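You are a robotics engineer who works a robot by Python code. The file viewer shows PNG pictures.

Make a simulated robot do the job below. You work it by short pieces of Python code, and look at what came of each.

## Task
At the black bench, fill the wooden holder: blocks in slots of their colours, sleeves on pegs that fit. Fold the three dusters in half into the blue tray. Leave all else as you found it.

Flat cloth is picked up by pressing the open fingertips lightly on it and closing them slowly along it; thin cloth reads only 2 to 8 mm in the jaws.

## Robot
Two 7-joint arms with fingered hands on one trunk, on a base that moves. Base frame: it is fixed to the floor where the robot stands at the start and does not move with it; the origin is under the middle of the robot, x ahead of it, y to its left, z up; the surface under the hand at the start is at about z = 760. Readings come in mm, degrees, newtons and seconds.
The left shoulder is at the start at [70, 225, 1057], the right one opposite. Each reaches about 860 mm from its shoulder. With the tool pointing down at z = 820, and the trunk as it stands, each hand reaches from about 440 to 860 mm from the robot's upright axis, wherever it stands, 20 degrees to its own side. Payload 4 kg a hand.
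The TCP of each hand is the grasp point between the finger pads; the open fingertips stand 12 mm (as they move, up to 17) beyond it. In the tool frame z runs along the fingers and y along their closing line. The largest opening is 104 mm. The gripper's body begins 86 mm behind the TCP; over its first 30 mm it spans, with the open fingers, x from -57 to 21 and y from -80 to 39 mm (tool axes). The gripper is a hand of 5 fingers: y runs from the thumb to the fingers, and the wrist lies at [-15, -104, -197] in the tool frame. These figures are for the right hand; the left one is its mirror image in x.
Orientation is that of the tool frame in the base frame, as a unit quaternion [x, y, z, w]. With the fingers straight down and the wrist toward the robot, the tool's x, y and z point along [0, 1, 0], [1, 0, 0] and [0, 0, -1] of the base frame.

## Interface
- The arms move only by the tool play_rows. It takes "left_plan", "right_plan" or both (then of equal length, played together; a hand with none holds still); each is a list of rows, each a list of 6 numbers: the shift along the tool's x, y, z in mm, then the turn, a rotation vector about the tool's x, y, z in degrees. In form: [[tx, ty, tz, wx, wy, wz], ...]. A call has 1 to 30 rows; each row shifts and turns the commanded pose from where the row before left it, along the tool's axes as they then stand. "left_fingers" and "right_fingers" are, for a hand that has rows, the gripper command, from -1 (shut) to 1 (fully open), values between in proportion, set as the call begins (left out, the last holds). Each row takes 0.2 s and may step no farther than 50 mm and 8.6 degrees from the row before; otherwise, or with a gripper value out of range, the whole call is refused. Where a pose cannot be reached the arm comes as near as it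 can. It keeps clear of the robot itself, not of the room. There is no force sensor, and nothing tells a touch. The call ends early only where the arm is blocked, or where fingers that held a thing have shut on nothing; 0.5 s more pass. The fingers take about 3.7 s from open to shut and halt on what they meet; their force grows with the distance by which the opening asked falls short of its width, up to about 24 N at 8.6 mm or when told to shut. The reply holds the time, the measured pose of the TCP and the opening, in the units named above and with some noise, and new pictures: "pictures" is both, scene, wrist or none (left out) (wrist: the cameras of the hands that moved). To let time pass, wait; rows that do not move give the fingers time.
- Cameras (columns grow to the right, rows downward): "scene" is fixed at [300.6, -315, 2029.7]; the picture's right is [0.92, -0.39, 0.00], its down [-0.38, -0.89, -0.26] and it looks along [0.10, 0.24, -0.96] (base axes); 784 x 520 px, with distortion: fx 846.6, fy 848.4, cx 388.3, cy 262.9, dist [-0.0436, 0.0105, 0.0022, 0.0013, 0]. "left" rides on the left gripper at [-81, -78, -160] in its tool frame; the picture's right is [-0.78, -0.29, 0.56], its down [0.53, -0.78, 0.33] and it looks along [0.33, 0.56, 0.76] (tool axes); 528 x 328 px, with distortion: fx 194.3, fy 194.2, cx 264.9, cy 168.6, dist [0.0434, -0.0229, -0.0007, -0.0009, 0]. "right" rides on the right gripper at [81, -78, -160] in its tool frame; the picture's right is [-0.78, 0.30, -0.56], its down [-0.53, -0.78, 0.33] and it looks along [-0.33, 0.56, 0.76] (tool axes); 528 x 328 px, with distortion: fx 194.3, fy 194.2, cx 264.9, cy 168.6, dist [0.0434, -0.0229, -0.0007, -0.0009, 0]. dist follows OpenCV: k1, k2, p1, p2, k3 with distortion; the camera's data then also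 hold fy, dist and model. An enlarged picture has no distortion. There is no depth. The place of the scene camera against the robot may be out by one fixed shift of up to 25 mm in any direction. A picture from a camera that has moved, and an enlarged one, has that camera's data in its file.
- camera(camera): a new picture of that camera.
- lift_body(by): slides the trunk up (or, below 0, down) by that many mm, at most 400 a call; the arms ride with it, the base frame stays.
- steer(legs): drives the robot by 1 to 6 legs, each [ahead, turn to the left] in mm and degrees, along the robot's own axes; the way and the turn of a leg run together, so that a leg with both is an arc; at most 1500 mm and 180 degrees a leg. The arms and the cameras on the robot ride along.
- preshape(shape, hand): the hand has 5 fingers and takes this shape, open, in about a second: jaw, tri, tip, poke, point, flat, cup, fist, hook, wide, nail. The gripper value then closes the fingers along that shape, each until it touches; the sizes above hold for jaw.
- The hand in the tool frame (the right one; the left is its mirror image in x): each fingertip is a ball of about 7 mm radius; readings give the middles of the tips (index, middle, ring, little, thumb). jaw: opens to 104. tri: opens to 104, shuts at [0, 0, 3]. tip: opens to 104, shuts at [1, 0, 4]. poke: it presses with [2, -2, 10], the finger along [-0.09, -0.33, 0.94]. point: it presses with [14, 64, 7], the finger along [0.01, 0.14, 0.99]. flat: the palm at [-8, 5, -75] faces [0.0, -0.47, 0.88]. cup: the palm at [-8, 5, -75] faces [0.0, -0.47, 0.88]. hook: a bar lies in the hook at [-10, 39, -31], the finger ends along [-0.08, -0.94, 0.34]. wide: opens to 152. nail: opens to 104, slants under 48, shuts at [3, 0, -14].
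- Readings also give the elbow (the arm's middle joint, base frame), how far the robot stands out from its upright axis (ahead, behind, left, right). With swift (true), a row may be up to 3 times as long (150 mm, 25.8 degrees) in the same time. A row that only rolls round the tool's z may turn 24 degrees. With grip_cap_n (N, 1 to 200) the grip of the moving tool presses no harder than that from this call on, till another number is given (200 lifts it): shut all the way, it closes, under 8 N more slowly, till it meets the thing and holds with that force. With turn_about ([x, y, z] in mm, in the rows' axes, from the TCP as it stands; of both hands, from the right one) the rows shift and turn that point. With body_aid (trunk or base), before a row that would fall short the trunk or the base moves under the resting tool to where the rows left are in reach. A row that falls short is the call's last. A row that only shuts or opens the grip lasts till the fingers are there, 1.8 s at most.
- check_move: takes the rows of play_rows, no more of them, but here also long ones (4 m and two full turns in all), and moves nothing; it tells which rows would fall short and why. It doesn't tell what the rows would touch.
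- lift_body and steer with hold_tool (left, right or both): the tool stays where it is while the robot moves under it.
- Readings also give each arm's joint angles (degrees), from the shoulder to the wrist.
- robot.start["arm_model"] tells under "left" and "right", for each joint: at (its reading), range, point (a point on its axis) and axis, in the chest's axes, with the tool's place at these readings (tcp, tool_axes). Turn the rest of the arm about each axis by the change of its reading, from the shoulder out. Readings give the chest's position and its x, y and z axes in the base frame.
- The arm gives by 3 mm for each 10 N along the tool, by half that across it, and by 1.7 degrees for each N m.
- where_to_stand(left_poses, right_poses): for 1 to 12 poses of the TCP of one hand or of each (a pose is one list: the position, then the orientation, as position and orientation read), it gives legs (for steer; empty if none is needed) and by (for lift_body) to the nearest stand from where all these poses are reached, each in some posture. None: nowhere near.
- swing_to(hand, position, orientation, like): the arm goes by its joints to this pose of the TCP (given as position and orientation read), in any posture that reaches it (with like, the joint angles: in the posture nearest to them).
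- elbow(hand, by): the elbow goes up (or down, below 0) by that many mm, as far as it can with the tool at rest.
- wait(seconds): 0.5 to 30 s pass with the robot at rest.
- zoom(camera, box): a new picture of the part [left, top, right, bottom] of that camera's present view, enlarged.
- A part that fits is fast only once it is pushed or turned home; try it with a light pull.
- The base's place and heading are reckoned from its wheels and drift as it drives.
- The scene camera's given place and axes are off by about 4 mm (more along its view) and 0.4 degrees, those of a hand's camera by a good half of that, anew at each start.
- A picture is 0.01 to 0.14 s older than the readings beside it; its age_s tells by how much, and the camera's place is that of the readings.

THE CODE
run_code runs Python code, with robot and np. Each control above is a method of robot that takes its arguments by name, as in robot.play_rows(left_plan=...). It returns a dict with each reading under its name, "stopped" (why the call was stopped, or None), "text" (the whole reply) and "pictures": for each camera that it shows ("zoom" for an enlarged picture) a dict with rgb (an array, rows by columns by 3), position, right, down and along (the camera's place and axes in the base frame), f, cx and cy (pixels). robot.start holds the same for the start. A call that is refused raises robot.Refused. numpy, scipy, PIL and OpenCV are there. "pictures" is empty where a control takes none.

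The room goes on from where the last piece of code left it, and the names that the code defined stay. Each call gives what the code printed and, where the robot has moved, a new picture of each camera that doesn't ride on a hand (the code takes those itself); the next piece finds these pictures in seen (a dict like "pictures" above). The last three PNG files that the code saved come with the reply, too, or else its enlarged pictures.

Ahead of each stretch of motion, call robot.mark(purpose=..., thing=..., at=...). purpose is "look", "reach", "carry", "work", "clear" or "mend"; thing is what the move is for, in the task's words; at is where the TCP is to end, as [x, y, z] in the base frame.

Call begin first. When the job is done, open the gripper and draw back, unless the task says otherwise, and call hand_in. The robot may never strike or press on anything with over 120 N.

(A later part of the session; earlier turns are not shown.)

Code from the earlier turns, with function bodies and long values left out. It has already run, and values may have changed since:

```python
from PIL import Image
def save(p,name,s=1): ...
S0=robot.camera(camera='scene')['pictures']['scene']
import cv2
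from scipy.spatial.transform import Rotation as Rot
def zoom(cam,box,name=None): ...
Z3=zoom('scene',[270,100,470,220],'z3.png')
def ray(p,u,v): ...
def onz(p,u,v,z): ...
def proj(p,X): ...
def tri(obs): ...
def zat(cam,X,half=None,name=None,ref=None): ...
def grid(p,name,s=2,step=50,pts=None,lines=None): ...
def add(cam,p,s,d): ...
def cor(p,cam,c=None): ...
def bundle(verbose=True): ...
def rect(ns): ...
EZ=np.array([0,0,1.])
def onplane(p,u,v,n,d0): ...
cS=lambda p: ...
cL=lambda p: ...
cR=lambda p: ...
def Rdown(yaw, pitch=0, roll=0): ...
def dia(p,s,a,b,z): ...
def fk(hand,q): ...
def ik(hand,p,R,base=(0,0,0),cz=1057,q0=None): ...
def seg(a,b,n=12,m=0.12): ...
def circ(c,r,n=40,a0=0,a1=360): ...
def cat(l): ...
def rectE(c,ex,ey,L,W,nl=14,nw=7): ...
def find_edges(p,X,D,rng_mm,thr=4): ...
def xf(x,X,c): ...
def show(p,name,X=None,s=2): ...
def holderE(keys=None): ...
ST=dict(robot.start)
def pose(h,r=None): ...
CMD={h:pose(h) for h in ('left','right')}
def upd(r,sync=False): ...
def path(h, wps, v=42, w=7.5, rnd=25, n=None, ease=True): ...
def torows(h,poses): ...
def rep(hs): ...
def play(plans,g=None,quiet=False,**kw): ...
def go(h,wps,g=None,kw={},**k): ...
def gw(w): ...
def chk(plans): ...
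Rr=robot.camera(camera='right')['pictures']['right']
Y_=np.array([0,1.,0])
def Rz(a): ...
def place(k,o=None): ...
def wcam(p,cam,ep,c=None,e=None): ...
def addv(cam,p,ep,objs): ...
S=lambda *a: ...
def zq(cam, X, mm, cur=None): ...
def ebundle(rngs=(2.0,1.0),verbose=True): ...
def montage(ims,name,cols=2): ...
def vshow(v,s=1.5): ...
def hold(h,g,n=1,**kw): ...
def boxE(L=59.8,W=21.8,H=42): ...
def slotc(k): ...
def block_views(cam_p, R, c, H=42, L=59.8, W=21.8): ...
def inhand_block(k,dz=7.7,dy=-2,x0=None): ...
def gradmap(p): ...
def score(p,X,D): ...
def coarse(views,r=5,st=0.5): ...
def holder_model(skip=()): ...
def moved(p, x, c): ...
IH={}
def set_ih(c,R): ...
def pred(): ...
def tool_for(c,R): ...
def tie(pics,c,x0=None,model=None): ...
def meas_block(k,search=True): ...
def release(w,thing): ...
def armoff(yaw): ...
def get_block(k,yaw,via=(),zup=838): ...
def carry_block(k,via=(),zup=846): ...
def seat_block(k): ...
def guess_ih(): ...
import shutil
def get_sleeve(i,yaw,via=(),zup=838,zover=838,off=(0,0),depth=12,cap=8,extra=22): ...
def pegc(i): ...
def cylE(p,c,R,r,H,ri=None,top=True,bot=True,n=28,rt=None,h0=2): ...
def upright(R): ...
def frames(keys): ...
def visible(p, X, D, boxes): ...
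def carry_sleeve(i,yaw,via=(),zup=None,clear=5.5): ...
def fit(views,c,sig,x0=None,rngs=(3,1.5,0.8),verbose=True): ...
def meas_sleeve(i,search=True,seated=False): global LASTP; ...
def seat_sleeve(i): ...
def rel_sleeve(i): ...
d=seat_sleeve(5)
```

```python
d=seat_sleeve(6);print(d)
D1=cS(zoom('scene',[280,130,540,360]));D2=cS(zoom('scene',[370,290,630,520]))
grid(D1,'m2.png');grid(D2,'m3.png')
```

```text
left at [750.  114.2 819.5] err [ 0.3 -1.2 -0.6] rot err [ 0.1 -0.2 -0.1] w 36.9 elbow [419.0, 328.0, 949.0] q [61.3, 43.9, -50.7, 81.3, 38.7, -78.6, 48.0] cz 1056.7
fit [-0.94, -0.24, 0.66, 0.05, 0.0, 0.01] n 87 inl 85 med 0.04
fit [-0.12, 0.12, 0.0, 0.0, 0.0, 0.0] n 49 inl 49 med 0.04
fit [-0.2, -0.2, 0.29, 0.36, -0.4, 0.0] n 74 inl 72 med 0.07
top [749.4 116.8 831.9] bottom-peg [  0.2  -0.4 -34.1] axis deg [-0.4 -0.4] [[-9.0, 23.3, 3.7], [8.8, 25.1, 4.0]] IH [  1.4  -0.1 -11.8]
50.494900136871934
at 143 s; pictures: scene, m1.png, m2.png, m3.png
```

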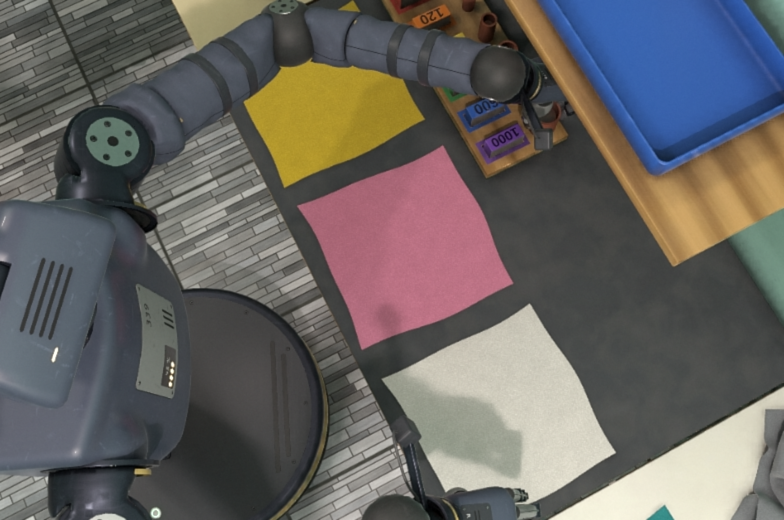

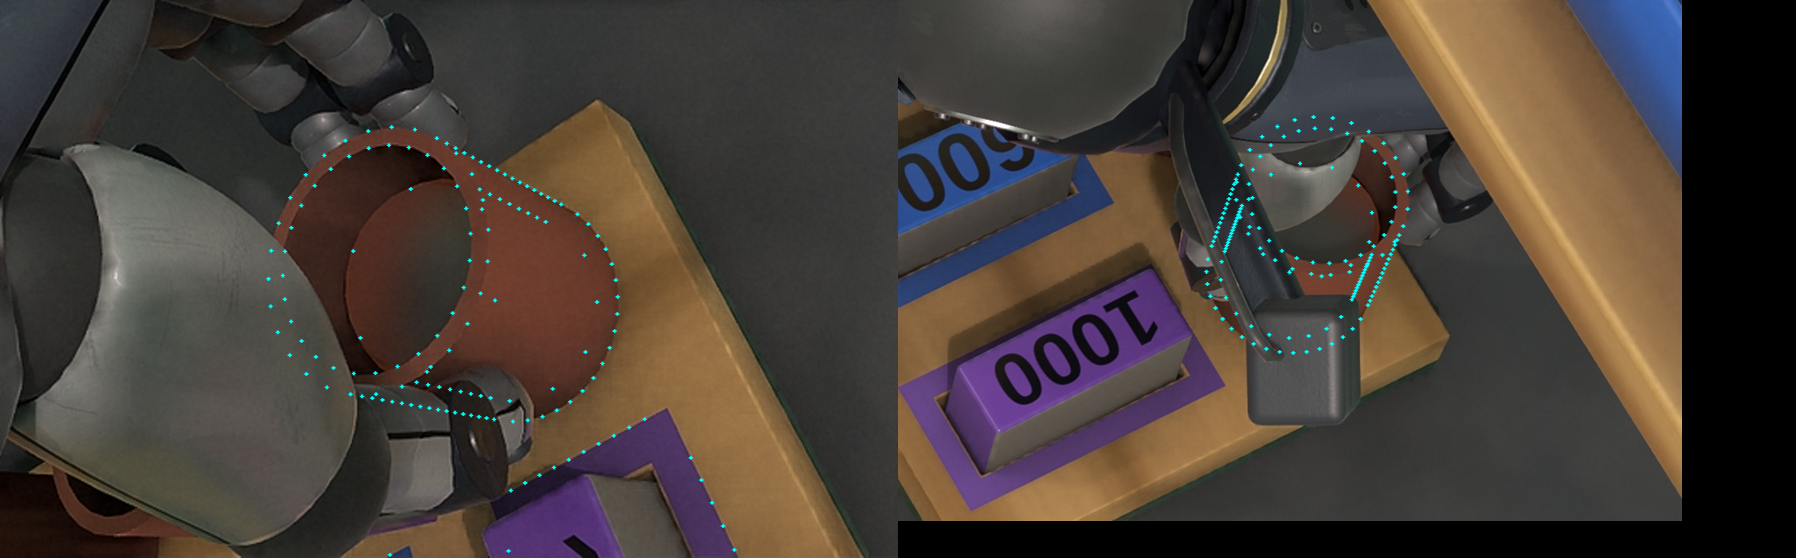

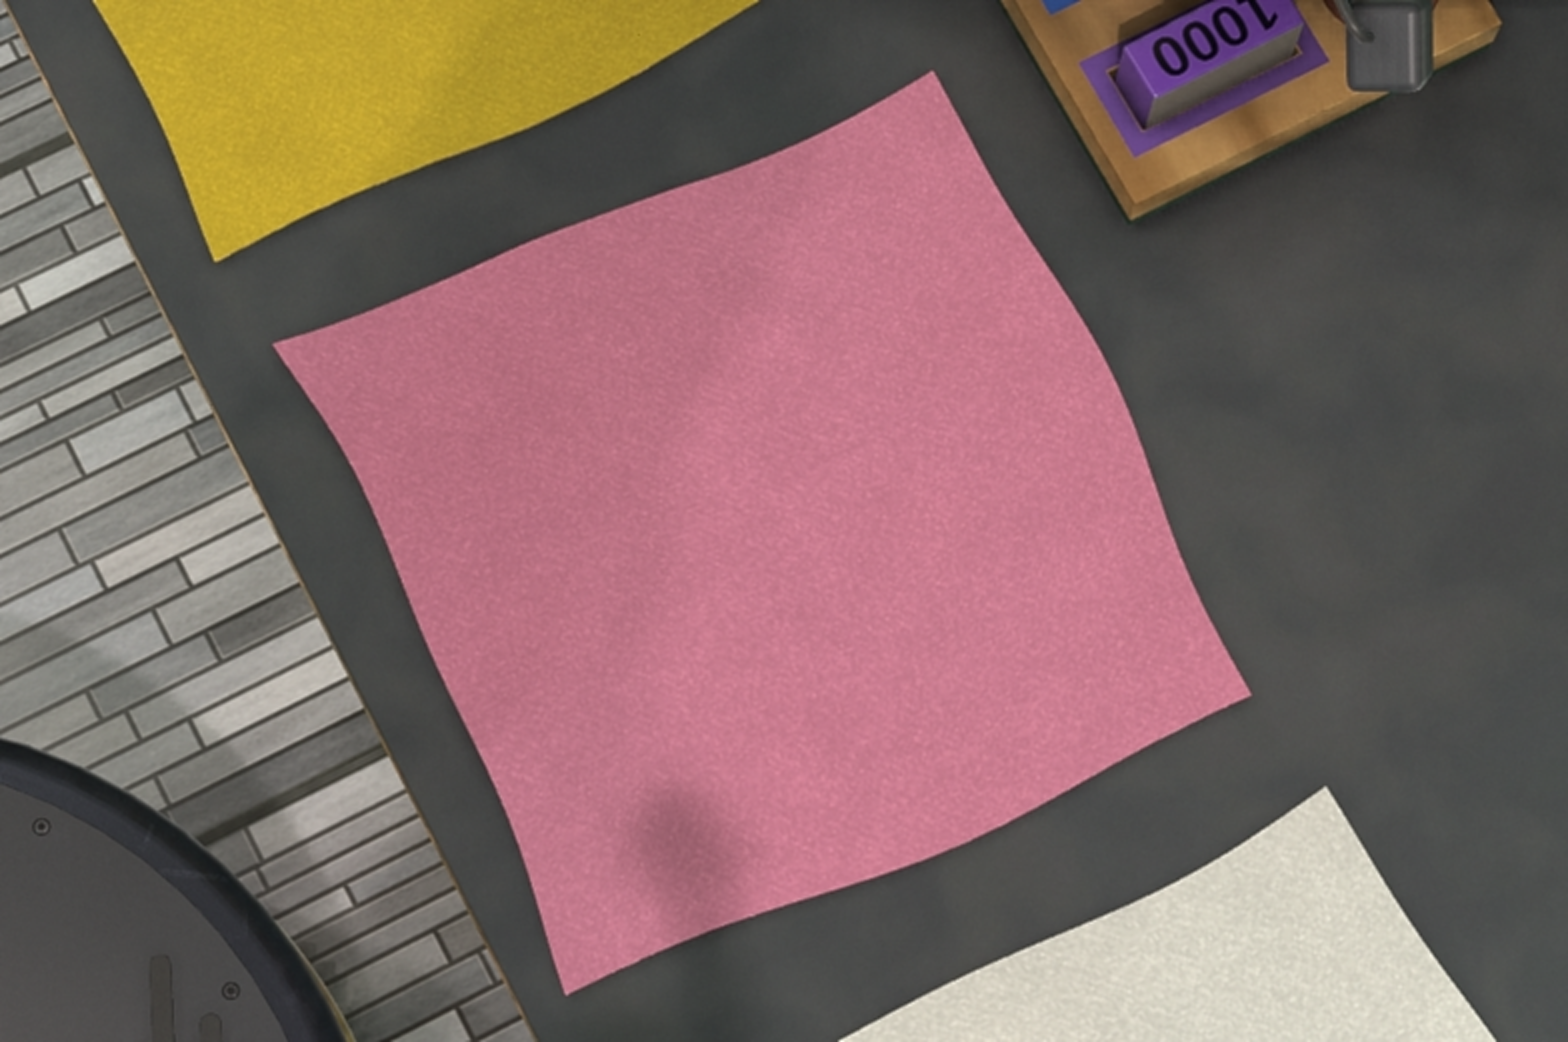

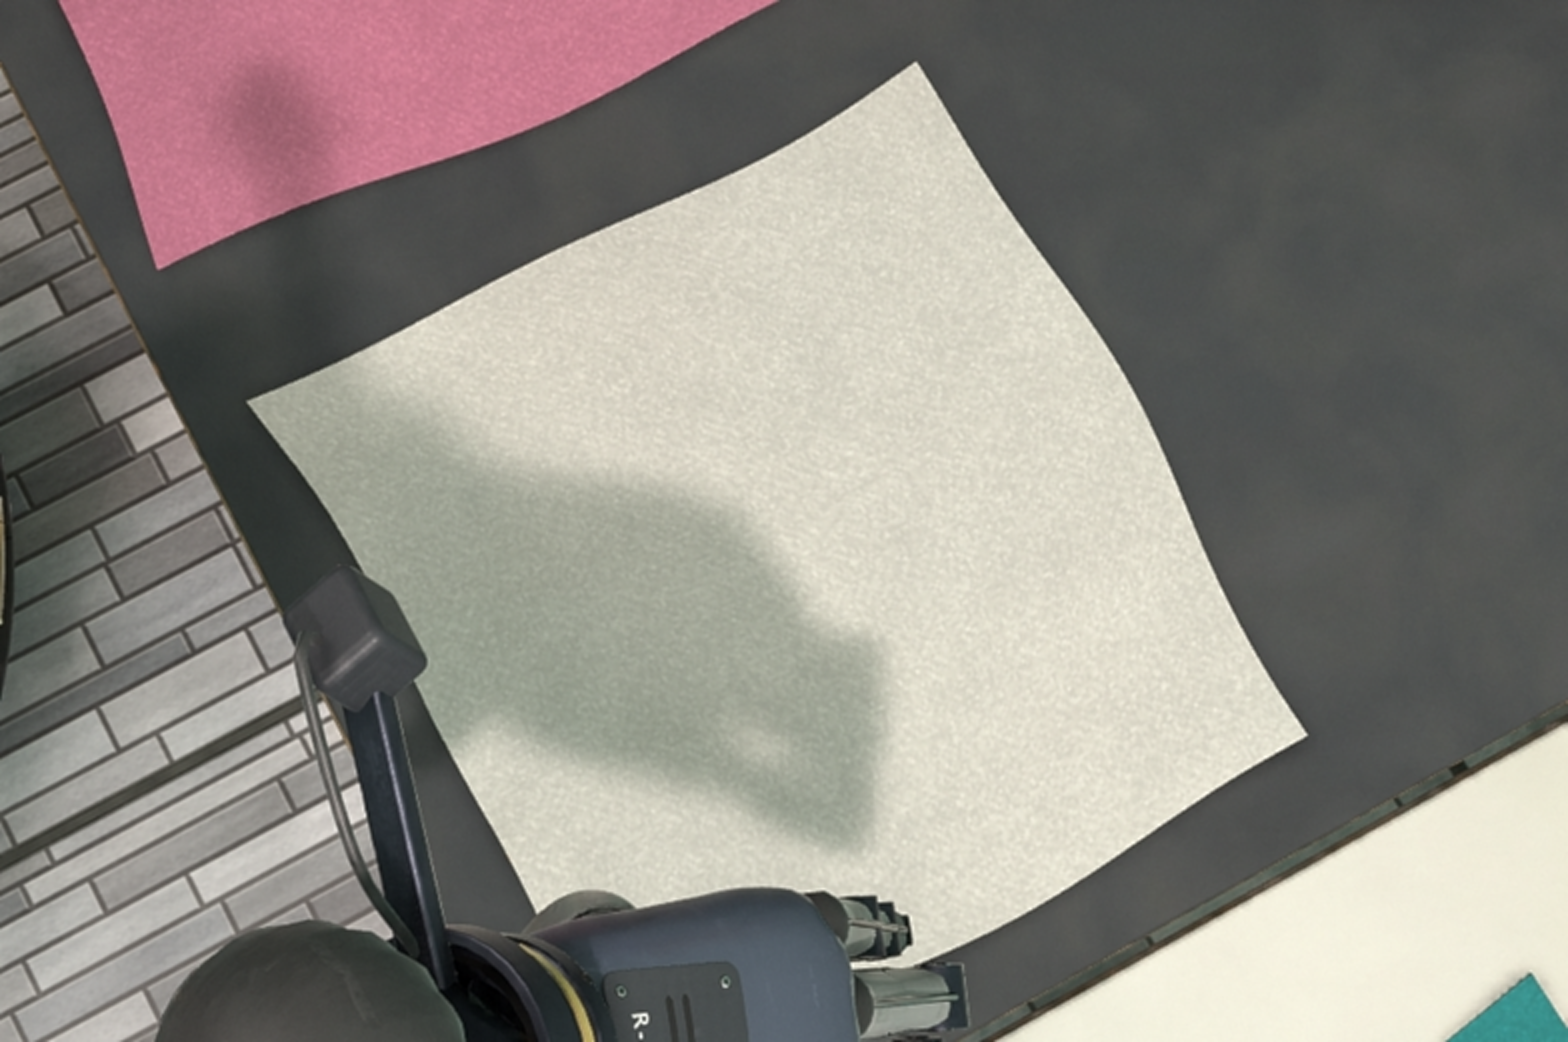

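```python
def ortho(p,x0,x1,y0,y1,z,res=1.0):
    xs=np.arange(x1,x0,-res);ys=np.arange(y1,y0,-res);XX,YY=np.meshgrid(xs,ys,indexing='ij')
    P=np.stack([XX.ravel(),YY.ravel(),np.full(XX.size,z)],1);uv=proj(p,P).astype(np.float32)
    uv[(P-p['position'])@p['along']<=0]=-1
    return cv2.remap(p['rgb'],uv[:,0].reshape(XX.shape),uv[:,1].reshape(XX.shape),cv2.INTER_LINEAR),XX,YY
ZC=760.2
DU={}
DU['pink']=np.array([onz(D1,u/2,v/2,ZC) for u,v in [(273,344),(934,70),(1252,695),(566,995)]])
Rr0=cR(Rr)
DU['white']=np.array([onz(D2,u/2,v/2,ZC) for u,v in [(246,401),(917,61),(1308,736)]]+[onz(Rr0,456/2,479/2,ZC)])
print('white check',onz(Rr0,469/2,230/2,ZC),onz(Rr0,156/2,114/2,ZC))
DU['yellow']=np.array([onz(cS(S0),218,63,ZC),onz(cS(S0),355,0.5,ZC),onz(cS(Z3),605,101,ZC),onz(cS(Z3),57,368,ZC)])
for k,v in DU.items(): print(k,v[:,:2].tolist().__repr__()[:0],v[:,:2].ravel(),'sides',[round(np.linalg.norm(v[i]-v[(i+1)%4])) for i in range(4)])
Sx=robot.camera(camera='scene')['pictures']['scene']
im,XX,YY=ortho(cS(Sx),300,700,-470,500,ZC)
im=im.copy()
for k,v in DU.items():
    q=np.stack([500-v[:,1],700-v[:,0]],1);cv2.polylines(im,[q.round().astype(np.int32)],True,(0,255,255),1)
Image.fromarray(cv2.resize(im,None,fx=1.6,fy=1.6)).save('m1.png')
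def Rp(yaw,pitch):
    # pitch>0: fingers point ahead, wrist leans back toward the robot
    R=Rdown(yaw);return Rot.from_rotvec(-R[:,0]*np.radians(pitch)).as_matrix()@R
print(Rp(0,30))
def pinch_pts(k,S=204):
    v=DU[k];a=(v[0]+v[1])/2;b=(v[2]+v[3])/2;m=(a+b)/2;u=(a-b)/np.linalg.norm(a-b)
    return m,u,np.degrees(np.arctan2(-u[0],u[1]))
for base in [(0,0,3),(30,-4,3)]:
  for cz in (1200,1280):
    print(base,cz)
    L=[(k,*pinch_pts(k),769,2) for k in DU]+[('trayfar',np.array([882,41,0.]),Y_,2,1240,35),('trayhigh',np.array([860,41,0.]),Y_,2,1300,30),('trayend',np.array([778,41,0.]),Y_,2,1145,10)]
    for k,m,u,yw,z,pt in L:
        s=k
        for h,sg in(('left',1),('right',-1)):
            r=ik(h,(m+u*102*sg)*[1,1,0]+EZ*z,Rp(yw-10*sg,pt),base,cz);s+='  %s %s %s'%(h[0],r[0],r[1].astype(int))
        print('  ',s)
```

```text
white check [ 631.9 -386.3  760.2] [ 612.1 -136.1  760.2]
pink  [ 342.4  149.7  596.3  154.1  602.6  -97.6  348.9 -101.7] sides [254, 252, 254, 252]
white  [ 358.9 -153.3  612.4 -135.9  632.2 -386.5  378.8 -403.6] sides [254, 251, 254, 251]
yellow  [311.7 436.5 566.8 456.6 586.9 207.9 334.7 186.5] sides [256, 250, 253, 251]
[[ 0.   0.9  0.5]
 [ 1.   0.   0. ]
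 [ 0.   0.5 -0.9]]
(0, 0, 3) 1200
   pink  l 0.0 [ 42  40 -78 111  13 -65  67]  r 0.0 [ 37  38 -73 112  10 -70  67]
   white  l 0.0 [ 52 -11 -90  70  14 -76  82]  r 0.0 [ 34  75 -68 100  45 -24  34]
   yellow  l 0.0 [ 39  78 -77 104  33 -24  51]  r 0.0 [ 48 -10 -87  73  10 -76  76]
   trayfar  l 4.8 [100  -3 -56   7  59 -32  -1]  r 0.0 [ 96   3 -57  24  48 -38  13]
   trayhigh  l 12.7 [107  -3 -56   7  60 -42   0]  r 2.6 [107  -3 -53   7  55 -44   1]
   trayend  l 0.0 [ 90  12 -61  48  53 -67  20]  r 0.0 [ 88  13 -58  53  48 -70  24]
(0, 0, 3) 1280
   pink  l 0.0 [ 35  36 -79  99   5 -56  70]  r 0.0 [ 31  34 -74 100   2 -59  69]
   white  l 0.0 [ 45 -14 -93  55   8 -64  84]  r 0.0 [ 27  66 -67  87  38 -17  36]
   yellow  l 0.0 [ 24  68 -67  92  23 -19  53]  r 0.0 [ 42 -13 -89  58   4 -64  78]
   trayfar  l 0.0 [ 90   3 -63  24  51 -29  14]  r 0.0 [ 87   8 -61  35  40 -35  25]
   trayhigh  l 0.0 [ 96   3 -59  24  53 -42  11]  r 0.0 [ 93   7 -58  35  45 -46  19]
   trayend  l 0.0 [ 82  15 -63  53  50 -61  25]  r 0.0 [ 80  15 -60  58  45 -65  28]
(30, -4, 3) 1200
   pink  l 0.0 [ 39  42 -79 117  10 -67  70]  r 0.0 [ 35  39 -75 117   7 -73  70]
   white  l 0.0 [ 50  -9 -92  77  12 -81  85]  r 0.0 [ 31  79 -69 105  35 -23  45]
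   yellow  l 0.0 [ 38  82 -80 108  24 -22  60]  r 0.0 [ 47 -10 -89  76   9 -79  79]
   trayfar  l 0.0 [ 94  10 -61  38  47 -41  21]  r 0.0 [ 92  11 -59  45  40 -46  26]
   trayhigh  l 0.0 [102   6 -58  30  53 -51  13]  r 0.0 [100   8 -56  38  46 -55  19]
   trayend  l 0.0 [ 88  18 -60  61  52 -71  26]  r 0.0 [ 86  17 -58  64  47 -75  30]
(30, -4, 3) 1280
   pink  l 0.0 [ 33  38 -81 104   1 -58  73]  r 0.0 [ 29  35 -76 104   0 -62  72]
   white  l 0.0 [ 43 -11 -95  63   6 -69  86]  r 0.0 [ 20  68 -62  93  27 -18  45]
   yellow  l 0.0 [ 17  71 -64  95  15 -18  61]  r 0.0 [ 40 -12 -91  62   2 -68  81]
   trayfar  l 0.0 [ 86  13 -64  46  40 -37  29]  r 0.0 [ 83  14 -61  52  33 -42  34]
   trayhigh  l 0.0 [ 92  13 -61  46  47 -49  23]  r 0.0 [ 90  13 -58  51  41 -53  28]
   trayend  l 0.0 [ 80  20 -63  65  48 -65  30]  r 0.0 [ 78  19 -60  68  43 -69  34]
at 143 s; pictures: m1.png
```

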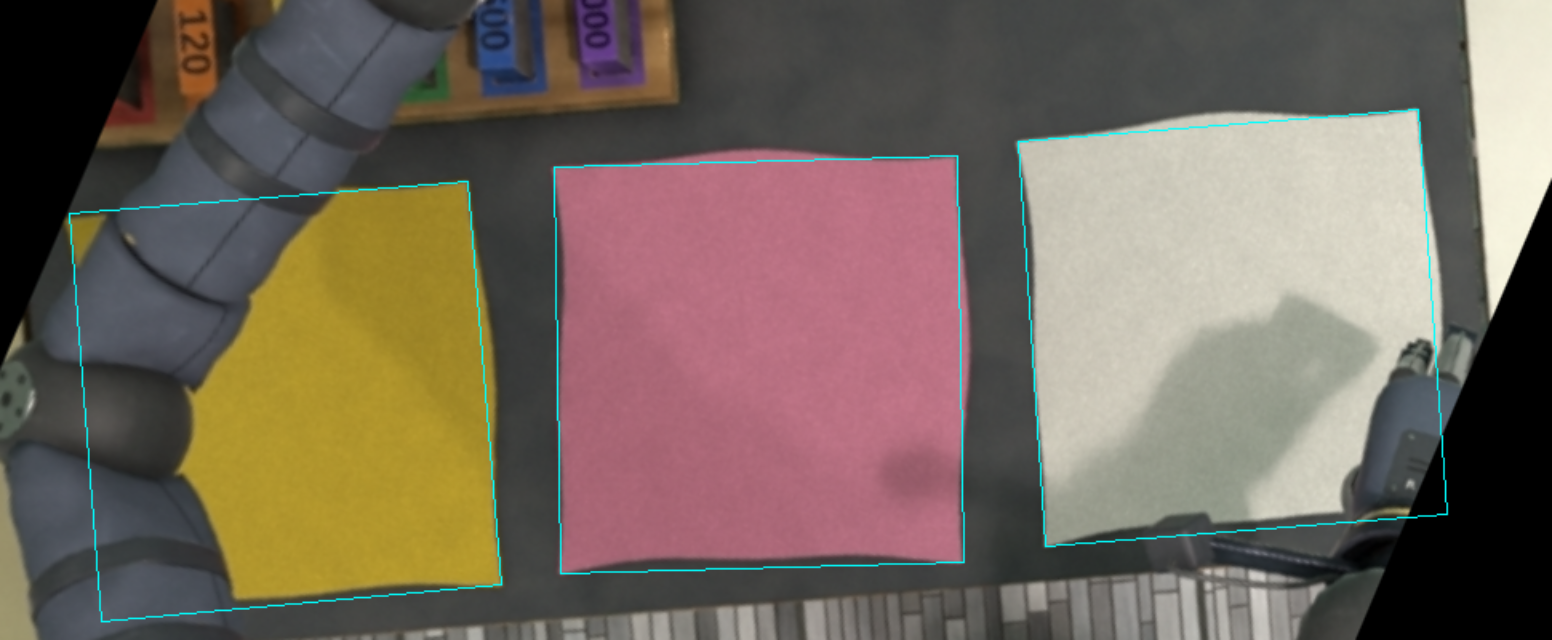

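```python
SP=204
def pinch_pose(k,z,S=SP,dl=10,pitch=2):
    m,u,yw=pinch_pts(k);n=np.array([u[1],-u[0],0]);m=m+n*2.2-u*4
    return {h:((m+u*S/2*sg)*[1,1,0]+EZ*z,Rp(yw-dl*sg,pitch)) for h,sg in(('left',1),('right',-1))}
def both(W,**k):
    n=max(len(path(h,W[h],**k)) for h in W)
    return {h:path(h,W[h],n=n,**k) for h in W}
PP=pinch_pose('white',800);p=CMD['left'][0]
W={'left':[([p[0],p[1],850],None,30),([600,-40,852],Rp(-3,0)),PP['left']],'right':[(PP['right'][0]+[-30,-15,60],PP['right'][1]),PP['right']]}
pl=both(W,rnd=18);print(len(pl['left']),PP['left'][0],PP['right'][0])
r=chk(pl)
```

```text
12 [ 490. -172.  800.] [ 506.2 -375.3  800. ]
every row is in reach
left fingertips at the last pose, as now bent (base frame): [[512.0, -185.0, 797.0], [516.0, -167.0, 797.0], [486.0, -148.0, 866.0], [485.0, -136.0, 870.0], [461.0, -171.0, 796.0]]
right fingertips at the last pose, as now bent (base frame): [[561.0, -355.0, 799.0], [566.0, -371.0, 798.0], [570.0, -387.0, 802.0], [571.0, -403.0, 821.0], [449.0, -390.0, 796.0]]
at 143 s; pictures: scene
```

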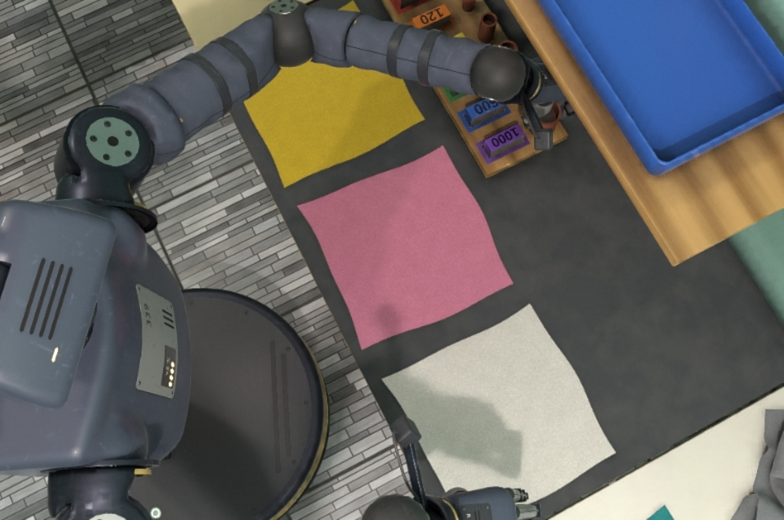

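```python
rel_sleeve(6)
robot.mark(purpose='reach',thing='white duster',at=[498,-274,769])
upd(robot.preshape(shape='tri',hand='right'))
W['left'][0]=([p[0],p[1],853],None,17)
pl=both(W,rnd=12)
play(pl,{'left':gw(61),'right':gw(44)})
print(ST['left_fingertips'],ST['right_fingertips'])
cl=robot.camera(camera='left')['pictures']['left'];cr=robot.camera(camera='right')['pictures']['right']
montage([show(cL(cl),None,DU['white'],1.5),show(cR(cr),None,DU['white'],1.5)],'m1.png')
zoom('scene',[380,0,600,190],'m2.png');
```

```text
left at [ 490.2 -174.4  800.4] err [ 0.2 -2.4  0.4] rot err [-0.2 -0.2  0.3] w 60.6 elbow [427.0, 145.0, 905.0] q [61.2, 11.6, -70.7, 104.8, 23.3, -108.5, 83.9] cz 1056.2
right at [ 506.2 -375.2  799.8] err [ 0.   0.1 -0.2] rot err [-0.3 -0.1  0.2] w 44.3 elbow [115.0, -518.0, 933.0] q [55.7, 47.1, -53.3, 98.3, 62.6, -63.9, 8.9] cz 1056.2
[[-8.9, 37.1, 3.6], [9.2, 37.1, 3.8], [25.0, -7.5, -55.9], [37.0, -8.3, -61.6], [-0.4, -39.3, 3.7]] [[8.7, 29.0, 4.5], [-8.5, 29.4, 4.7], [-24.6, -6.4, -54.5], [-35.8, -8.4, -61.6], [0.1, -30.3, 3.2]]
at 148 s; pictures: scene, m1.png, m2.png
```

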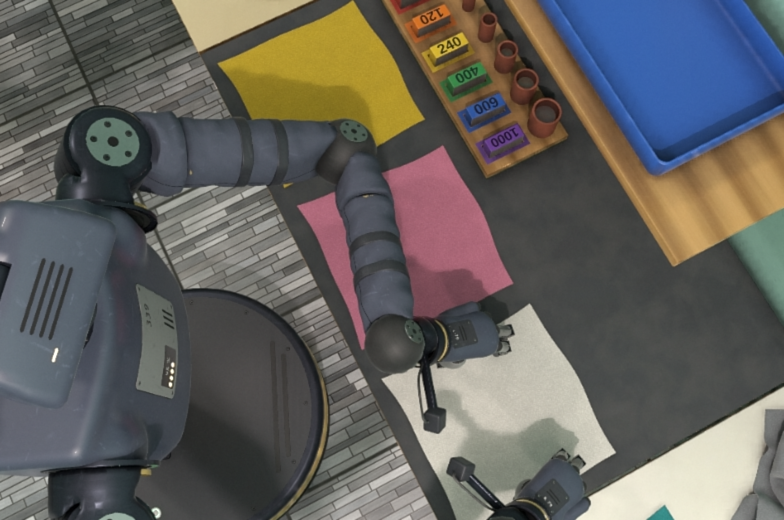

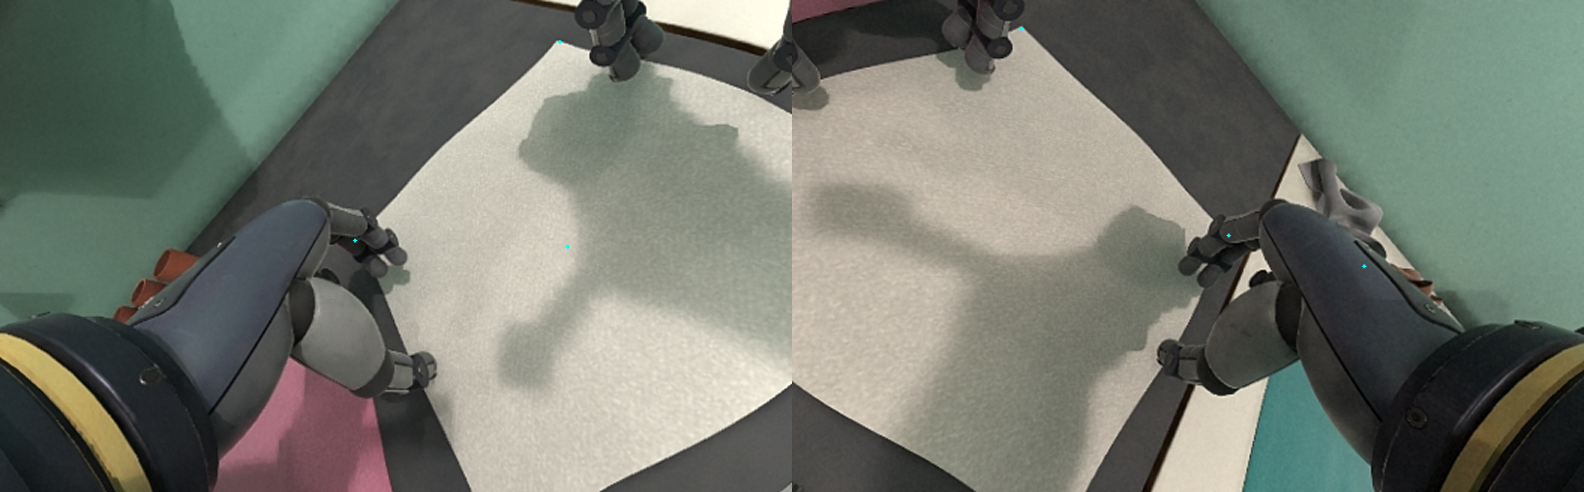

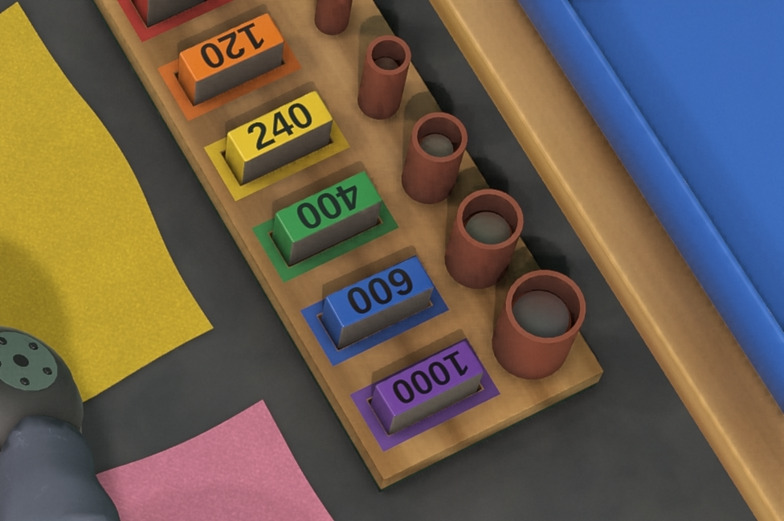

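```python
def lower(zs,g=None):
    return play({h:[(CMD[h][0]*[1,1,0]+EZ*z,CMD[h][1]) for z in zs] for h in('left','right')},g)
lower([792,783,776,772,770,768.5],{'left':gw(44),'right':gw(44)})
print(ST['left_fingertips'],ST['right_fingertips'])
def tipviews(name='m1.png',mm=55):
    ims=[]
    for h,o in(('left','right'),('right','left')):
        ims.append(show(zq(h,pose(h)[0],mm),None,None,1.5))
    for h,o in(('left','right'),('right','left')):
        ims.append(show(robot.camera(camera=h)['pictures'][h],None,None,1.5))
    montage(ims,name)
tipviews()
```

```text
left at [ 490.2 -174.2  773.1] err [ 0.2 -2.2  4.6] rot err [-0.5 -0.   0.3] w 43.1 elbow [428.0, 153.0, 904.0] q [61.1, 12.9, -75.1, 103.5, 23.7, -104.1, 87.2] cz 1057.0
right at [ 505.7 -375.   773.2] err [-0.5  0.3  4.7] rot err [-0.5 -0.3  0.2] w 44.5 elbow [111.0, -515.0, 923.0] q [53.0, 46.7, -54.1, 96.9, 60.7, -60.8, 8.2] cz 1057.0
[[-7.3, 29.5, 4.4], [8.9, 28.3, 3.7], [24.9, -6.5, -55.3], [36.5, -7.6, -61.8], [-0.9, -29.1, 3.7]] [[8.7, 29.0, 4.5], [-8.5, 29.4, 4.7], [-24.6, -6.4, -54.5], [-35.8, -8.4, -61.6], [-0.7, -29.9, 1.9]]
at 150 s; pictures: scene, m1.png
```

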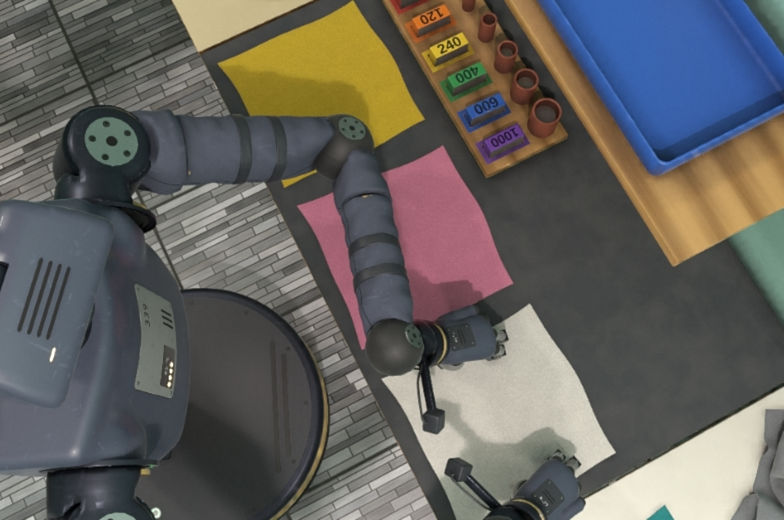

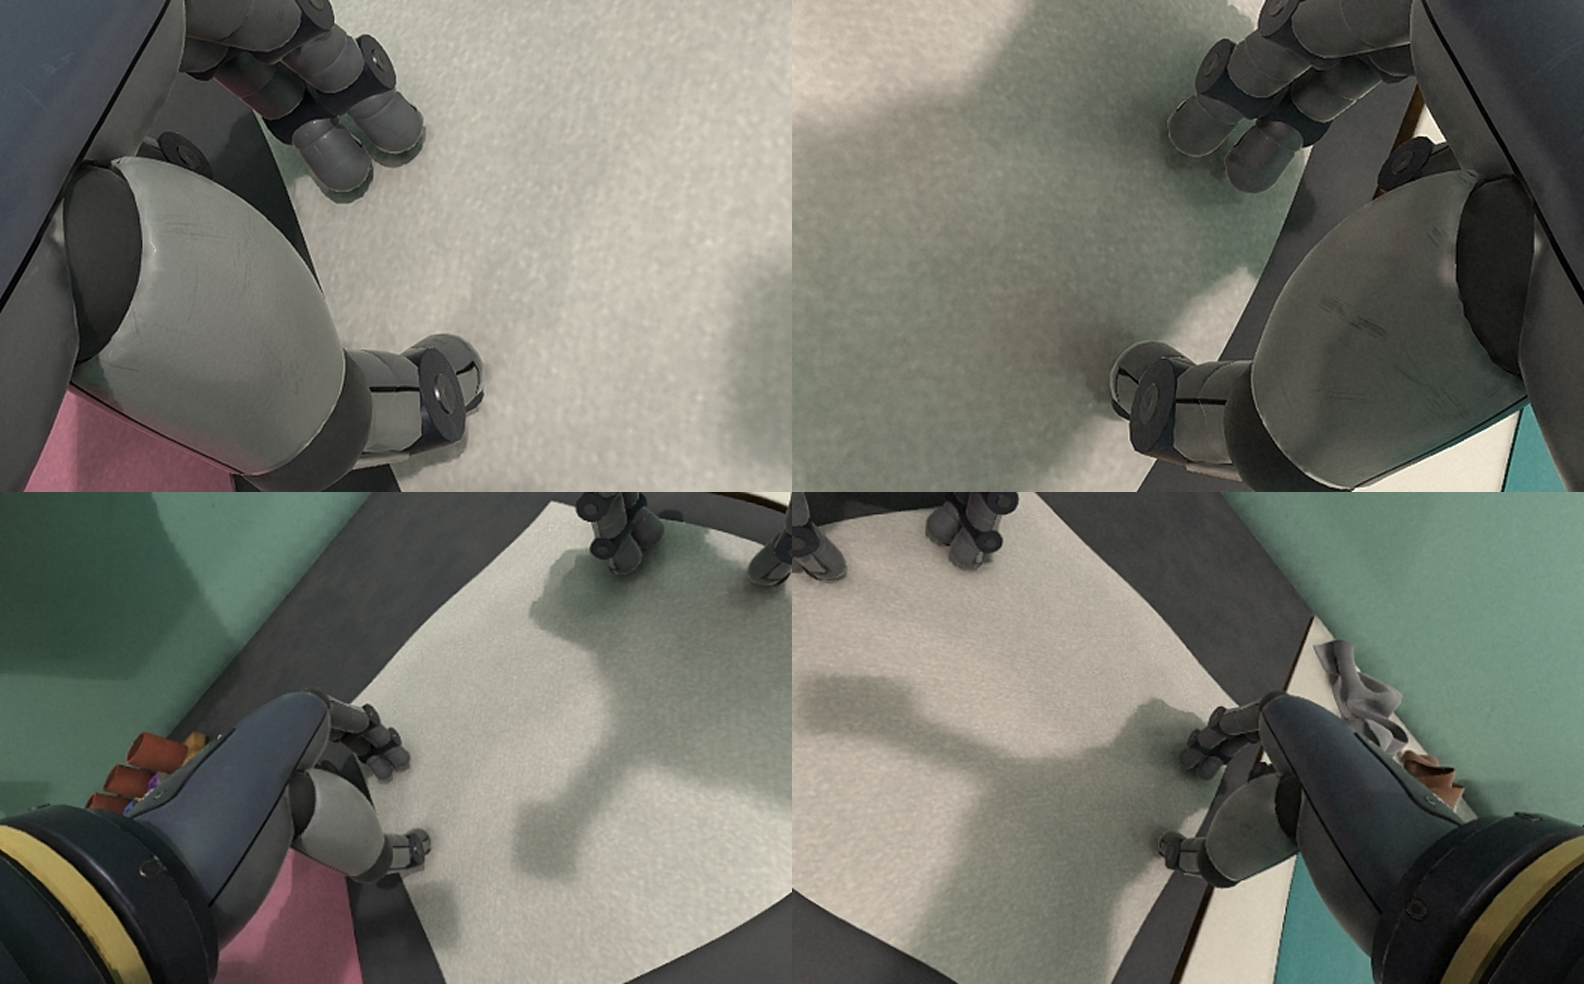

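```python
robot.mark(purpose='work',thing='white duster',at=[498,-274,773])
play({h:[(CMD[h][0]*[1,1,0]+EZ*771.2,CMD[h][1])]*10 for h in('left','right')},-1,grip_cap_n=15)
print(ST['left_fingertips'],ST['right_fingertips'])
tipviews()
zoom('scene',[370,290,630,520],'m2.png');
```

```text
STOPPED stopped in row 10 (left hand): the held thing left the tool; the commanded pose is now the measured one
left at [ 489.3 -173.8  773.4] err [-0.7 -1.8  2.2] rot err [ 0.  -0.   0.2] w 0.0 elbow [428.0, 152.0, 905.0] q [61.2, 12.7, -75.2, 103.6, 23.7, -104.7, 87.1] cz 1056.9
right at [ 505.5 -374.7  772.5] err [-0.7  0.6  1.3] rot err [ 0.  -0.2  0.2] w 0.0 elbow [110.0, -515.0, 923.0] q [52.9, 46.8, -53.9, 97.1, 61.0, -60.6, 8.2] cz 1056.9
time_s: 153.4
left_position: [489.3, -173.8, 773.4]
left_orientation: [0.739, 0.674, 0.012, 0.013]
left_grip_width: 0.0
left_shape: tri
left_fingertips: [[-9.7, 2.0, 4.2], [9.1, 0.7, 4.9], [25.4, -6.6, -56.7], [36.5, -7.6, -61.8], [-0.4, -6.8, 4.2]]
left_joint angles: [61.2, 12.7, -75.2, 103.6, 23.7, -104.7, 87.1]
left_elbow: [428.0, 152.0, 905.0]
right_position: [505.5, -374.7, 772.5]
right_orientation: [0.61, 0.792, 0.015, 0.012]
right_grip_width: 0.0
right_shape: tri
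right_fingertips: [[8.4, -1.0, 3.7], [-9.1, -5.9, 1.3], [-25.1, -6.2, -61.3], [-36.3, -7.4, -67.0], [0.9, -8.0, 0.3]]
right_j
Traceback (most recent call last):
  File "code44", line 3, in <module>
    play({h:[(CMD[h][0]*[1,1,0]+EZ*771.2,CMD[h][1])]*10 for h in('left','right')},-1,grip_cap_n=15)
    ~~~~^^^^^^^^^^^^^^^^^^^^^^^^^^^^^^^^^^^^^^^^^^^^^^^^^^^^^^^^^^^^^^^^^^^^^^^^^^^^^^^^^^^^^^^^^^^
  File "code13", line 99, in play
    print('STOPPED',r['stopped']);rep(plans);print(r['text'][:600]);raise RuntimeError('stopped')
                                                                    ^^^^^^^^^^^^^^^^^^^^^^^^^^^^^
RuntimeError: stopped
at 153 s; pictures: scene
```

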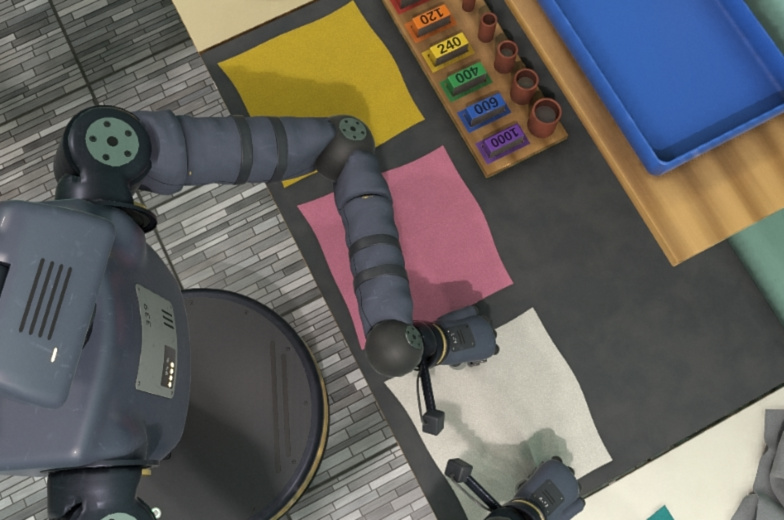

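```python
print(ST['text'])
CMD0={h:CMD[h] for h in CMD}
for h in CMD: CMD[h]=pose(h)
tipviews(mm=40)
D3=cS(zoom('scene',[370,290,630,520]));show(D3,'m2.png',DU['white'],2);
```

```text
time_s: 153.4
left_position: [489.3, -173.8, 773.4]
left_orientation: [0.739, 0.674, 0.012, 0.013]
left_grip_width: 0.0
left_shape: tri
left_fingertips: [[-9.7, 2.0, 4.2], [9.1, 0.7, 4.9], [25.4, -6.6, -56.7], [36.5, -7.6, -61.8], [-0.4, -6.8, 4.2]]
left_joint angles: [61.2, 12.7, -75.2, 103.6, 23.7, -104.7, 87.1]
left_elbow: [428.0, 152.0, 905.0]
right_position: [505.5, -374.7, 772.5]
right_orientation: [0.61, 0.792, 0.015, 0.012]
right_grip_width: 0.0
right_shape: tri
right_fingertips: [[8.4, -1.0, 3.7], [-9.1, -5.9, 1.3], [-25.1, -6.2, -61.3], [-36.3, -7.4, -67.0], [0.9, -8.0, 0.3]]
right_joint angles: [52.9, 46.8, -53.9, 97.1, 61.0, -60.6, 8.2]
right_elbow: [110.0, -515.0, 923.0]
left joints allow a turn about the tool's z of: [240.0, -90.0]
right joints allow a turn about the tool's z of: [170.0, -160.0]
trunk travel left (down, up): [-552.0, 388.0]
robot x, y, heading: [-3.0, -1.5, -18.4]
stands out: [650.0, 270.0, 340.0, 540.0]
chest position: [-0.2, -0.1, 1056.9]
chest axes: [[0.9491, -0.3149, 0.0003], [0.3149, 0.9491, 0.0002], [-0.0003, -0.0001, 1.0]]
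stopped in row 10 (left hand): the held thing left the tool; the commanded pose is now the measured one
at 153 s; pictures: m1.png, m2.png
```

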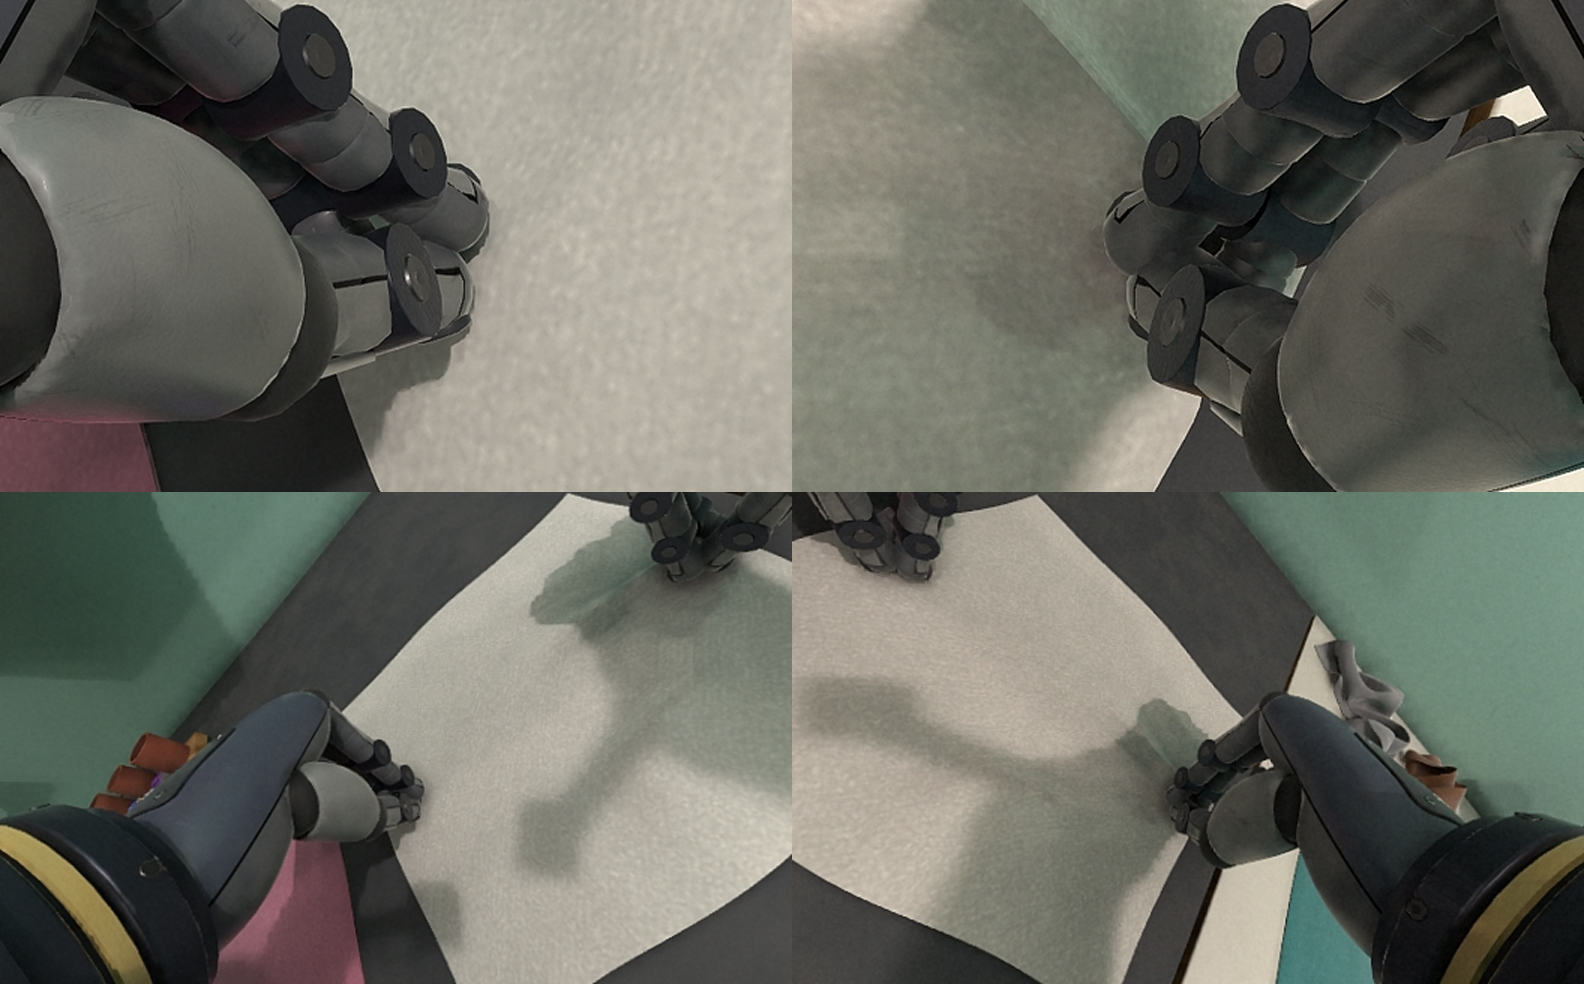

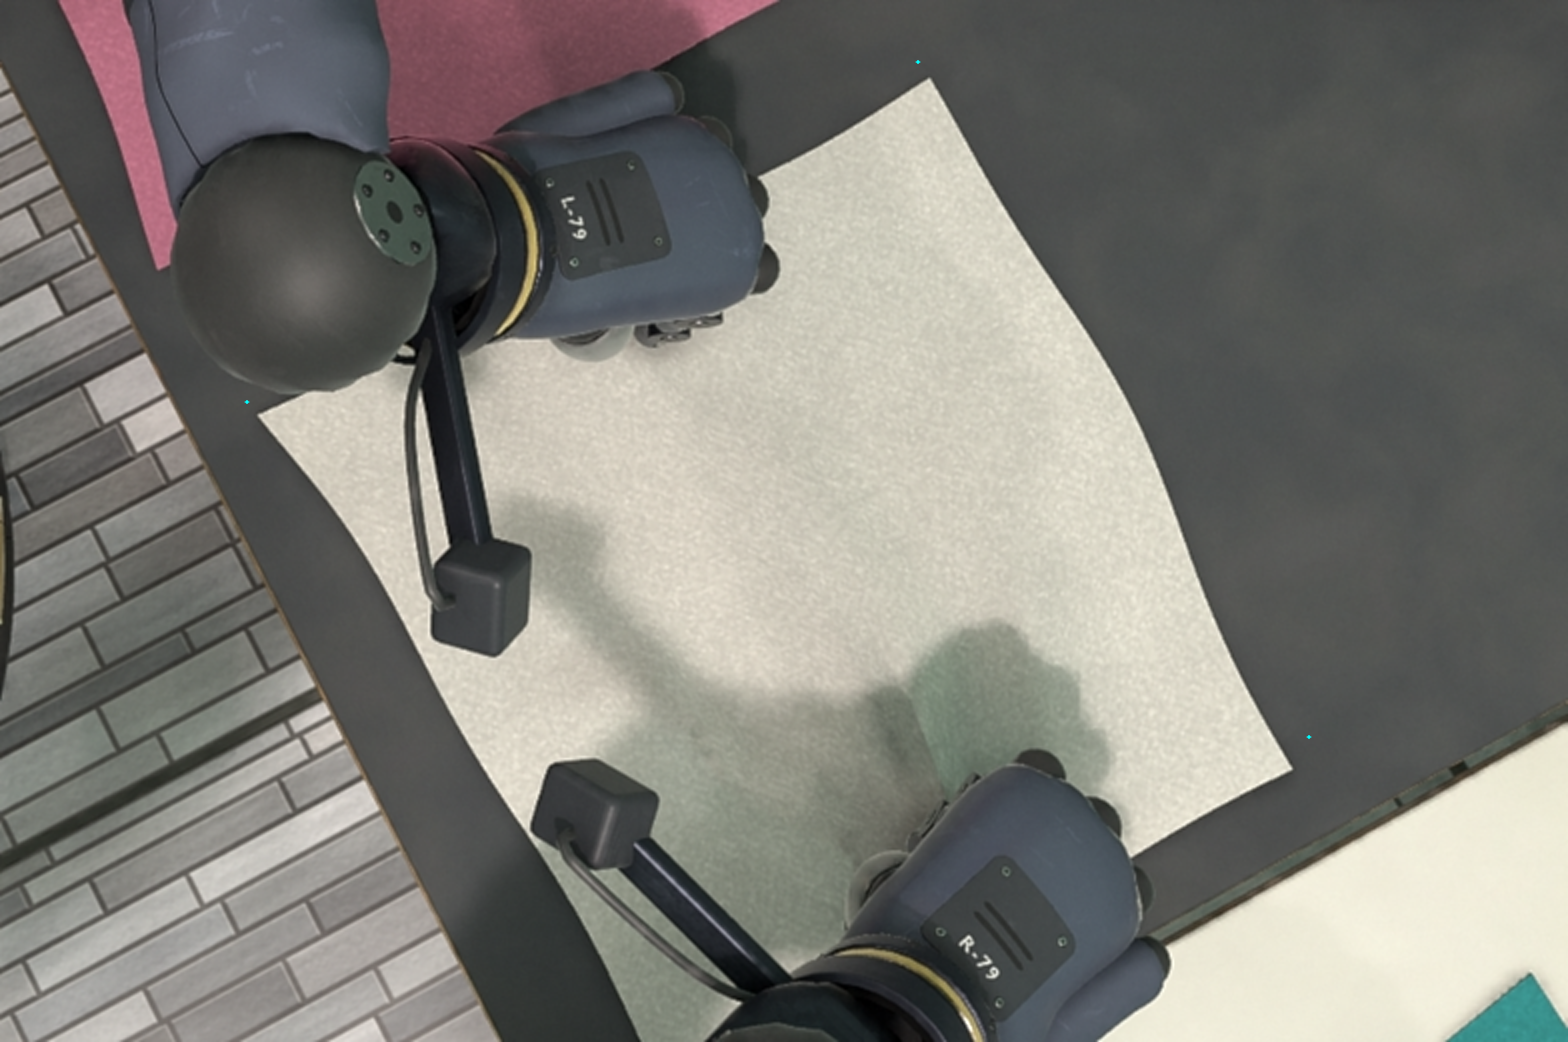

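```python
D4=cS(zoom('scene',[455,370,600,480]))
im,XX,YY=ortho(D4,400,640,-420,-220,762,0.25)
g=cv2.GaussianBlur(im,(0,0),3).astype(float);g=np.clip((g-90)*2.2,0,255).astype(np.uint8)
for x in range(400,641,20): cv2.putText(g,str(x),(0,int((640-x)*4)),0,.5,(255,0,0),1)
for y in range(-420,-219,40): cv2.putText(g,str(y),(int((-220-y)*4),15),0,.5,(255,0,0),1)
Image.fromarray(g).save('m1.png')
p=zq('left',[510,-340,765],90);show(p,'m2.png',None,3)
print([onz(D3,u/2,v/2,ZC) for u,v in [(258,414),(931,78),(1293,770)]])
```

```text
[array([ 360.8, -158.8,  760.2]), array([ 614.2, -143. ,  760.2]), array([ 622.9, -394.1,  760.2])]
at 153 s; pictures: m1.png, m2.png
```

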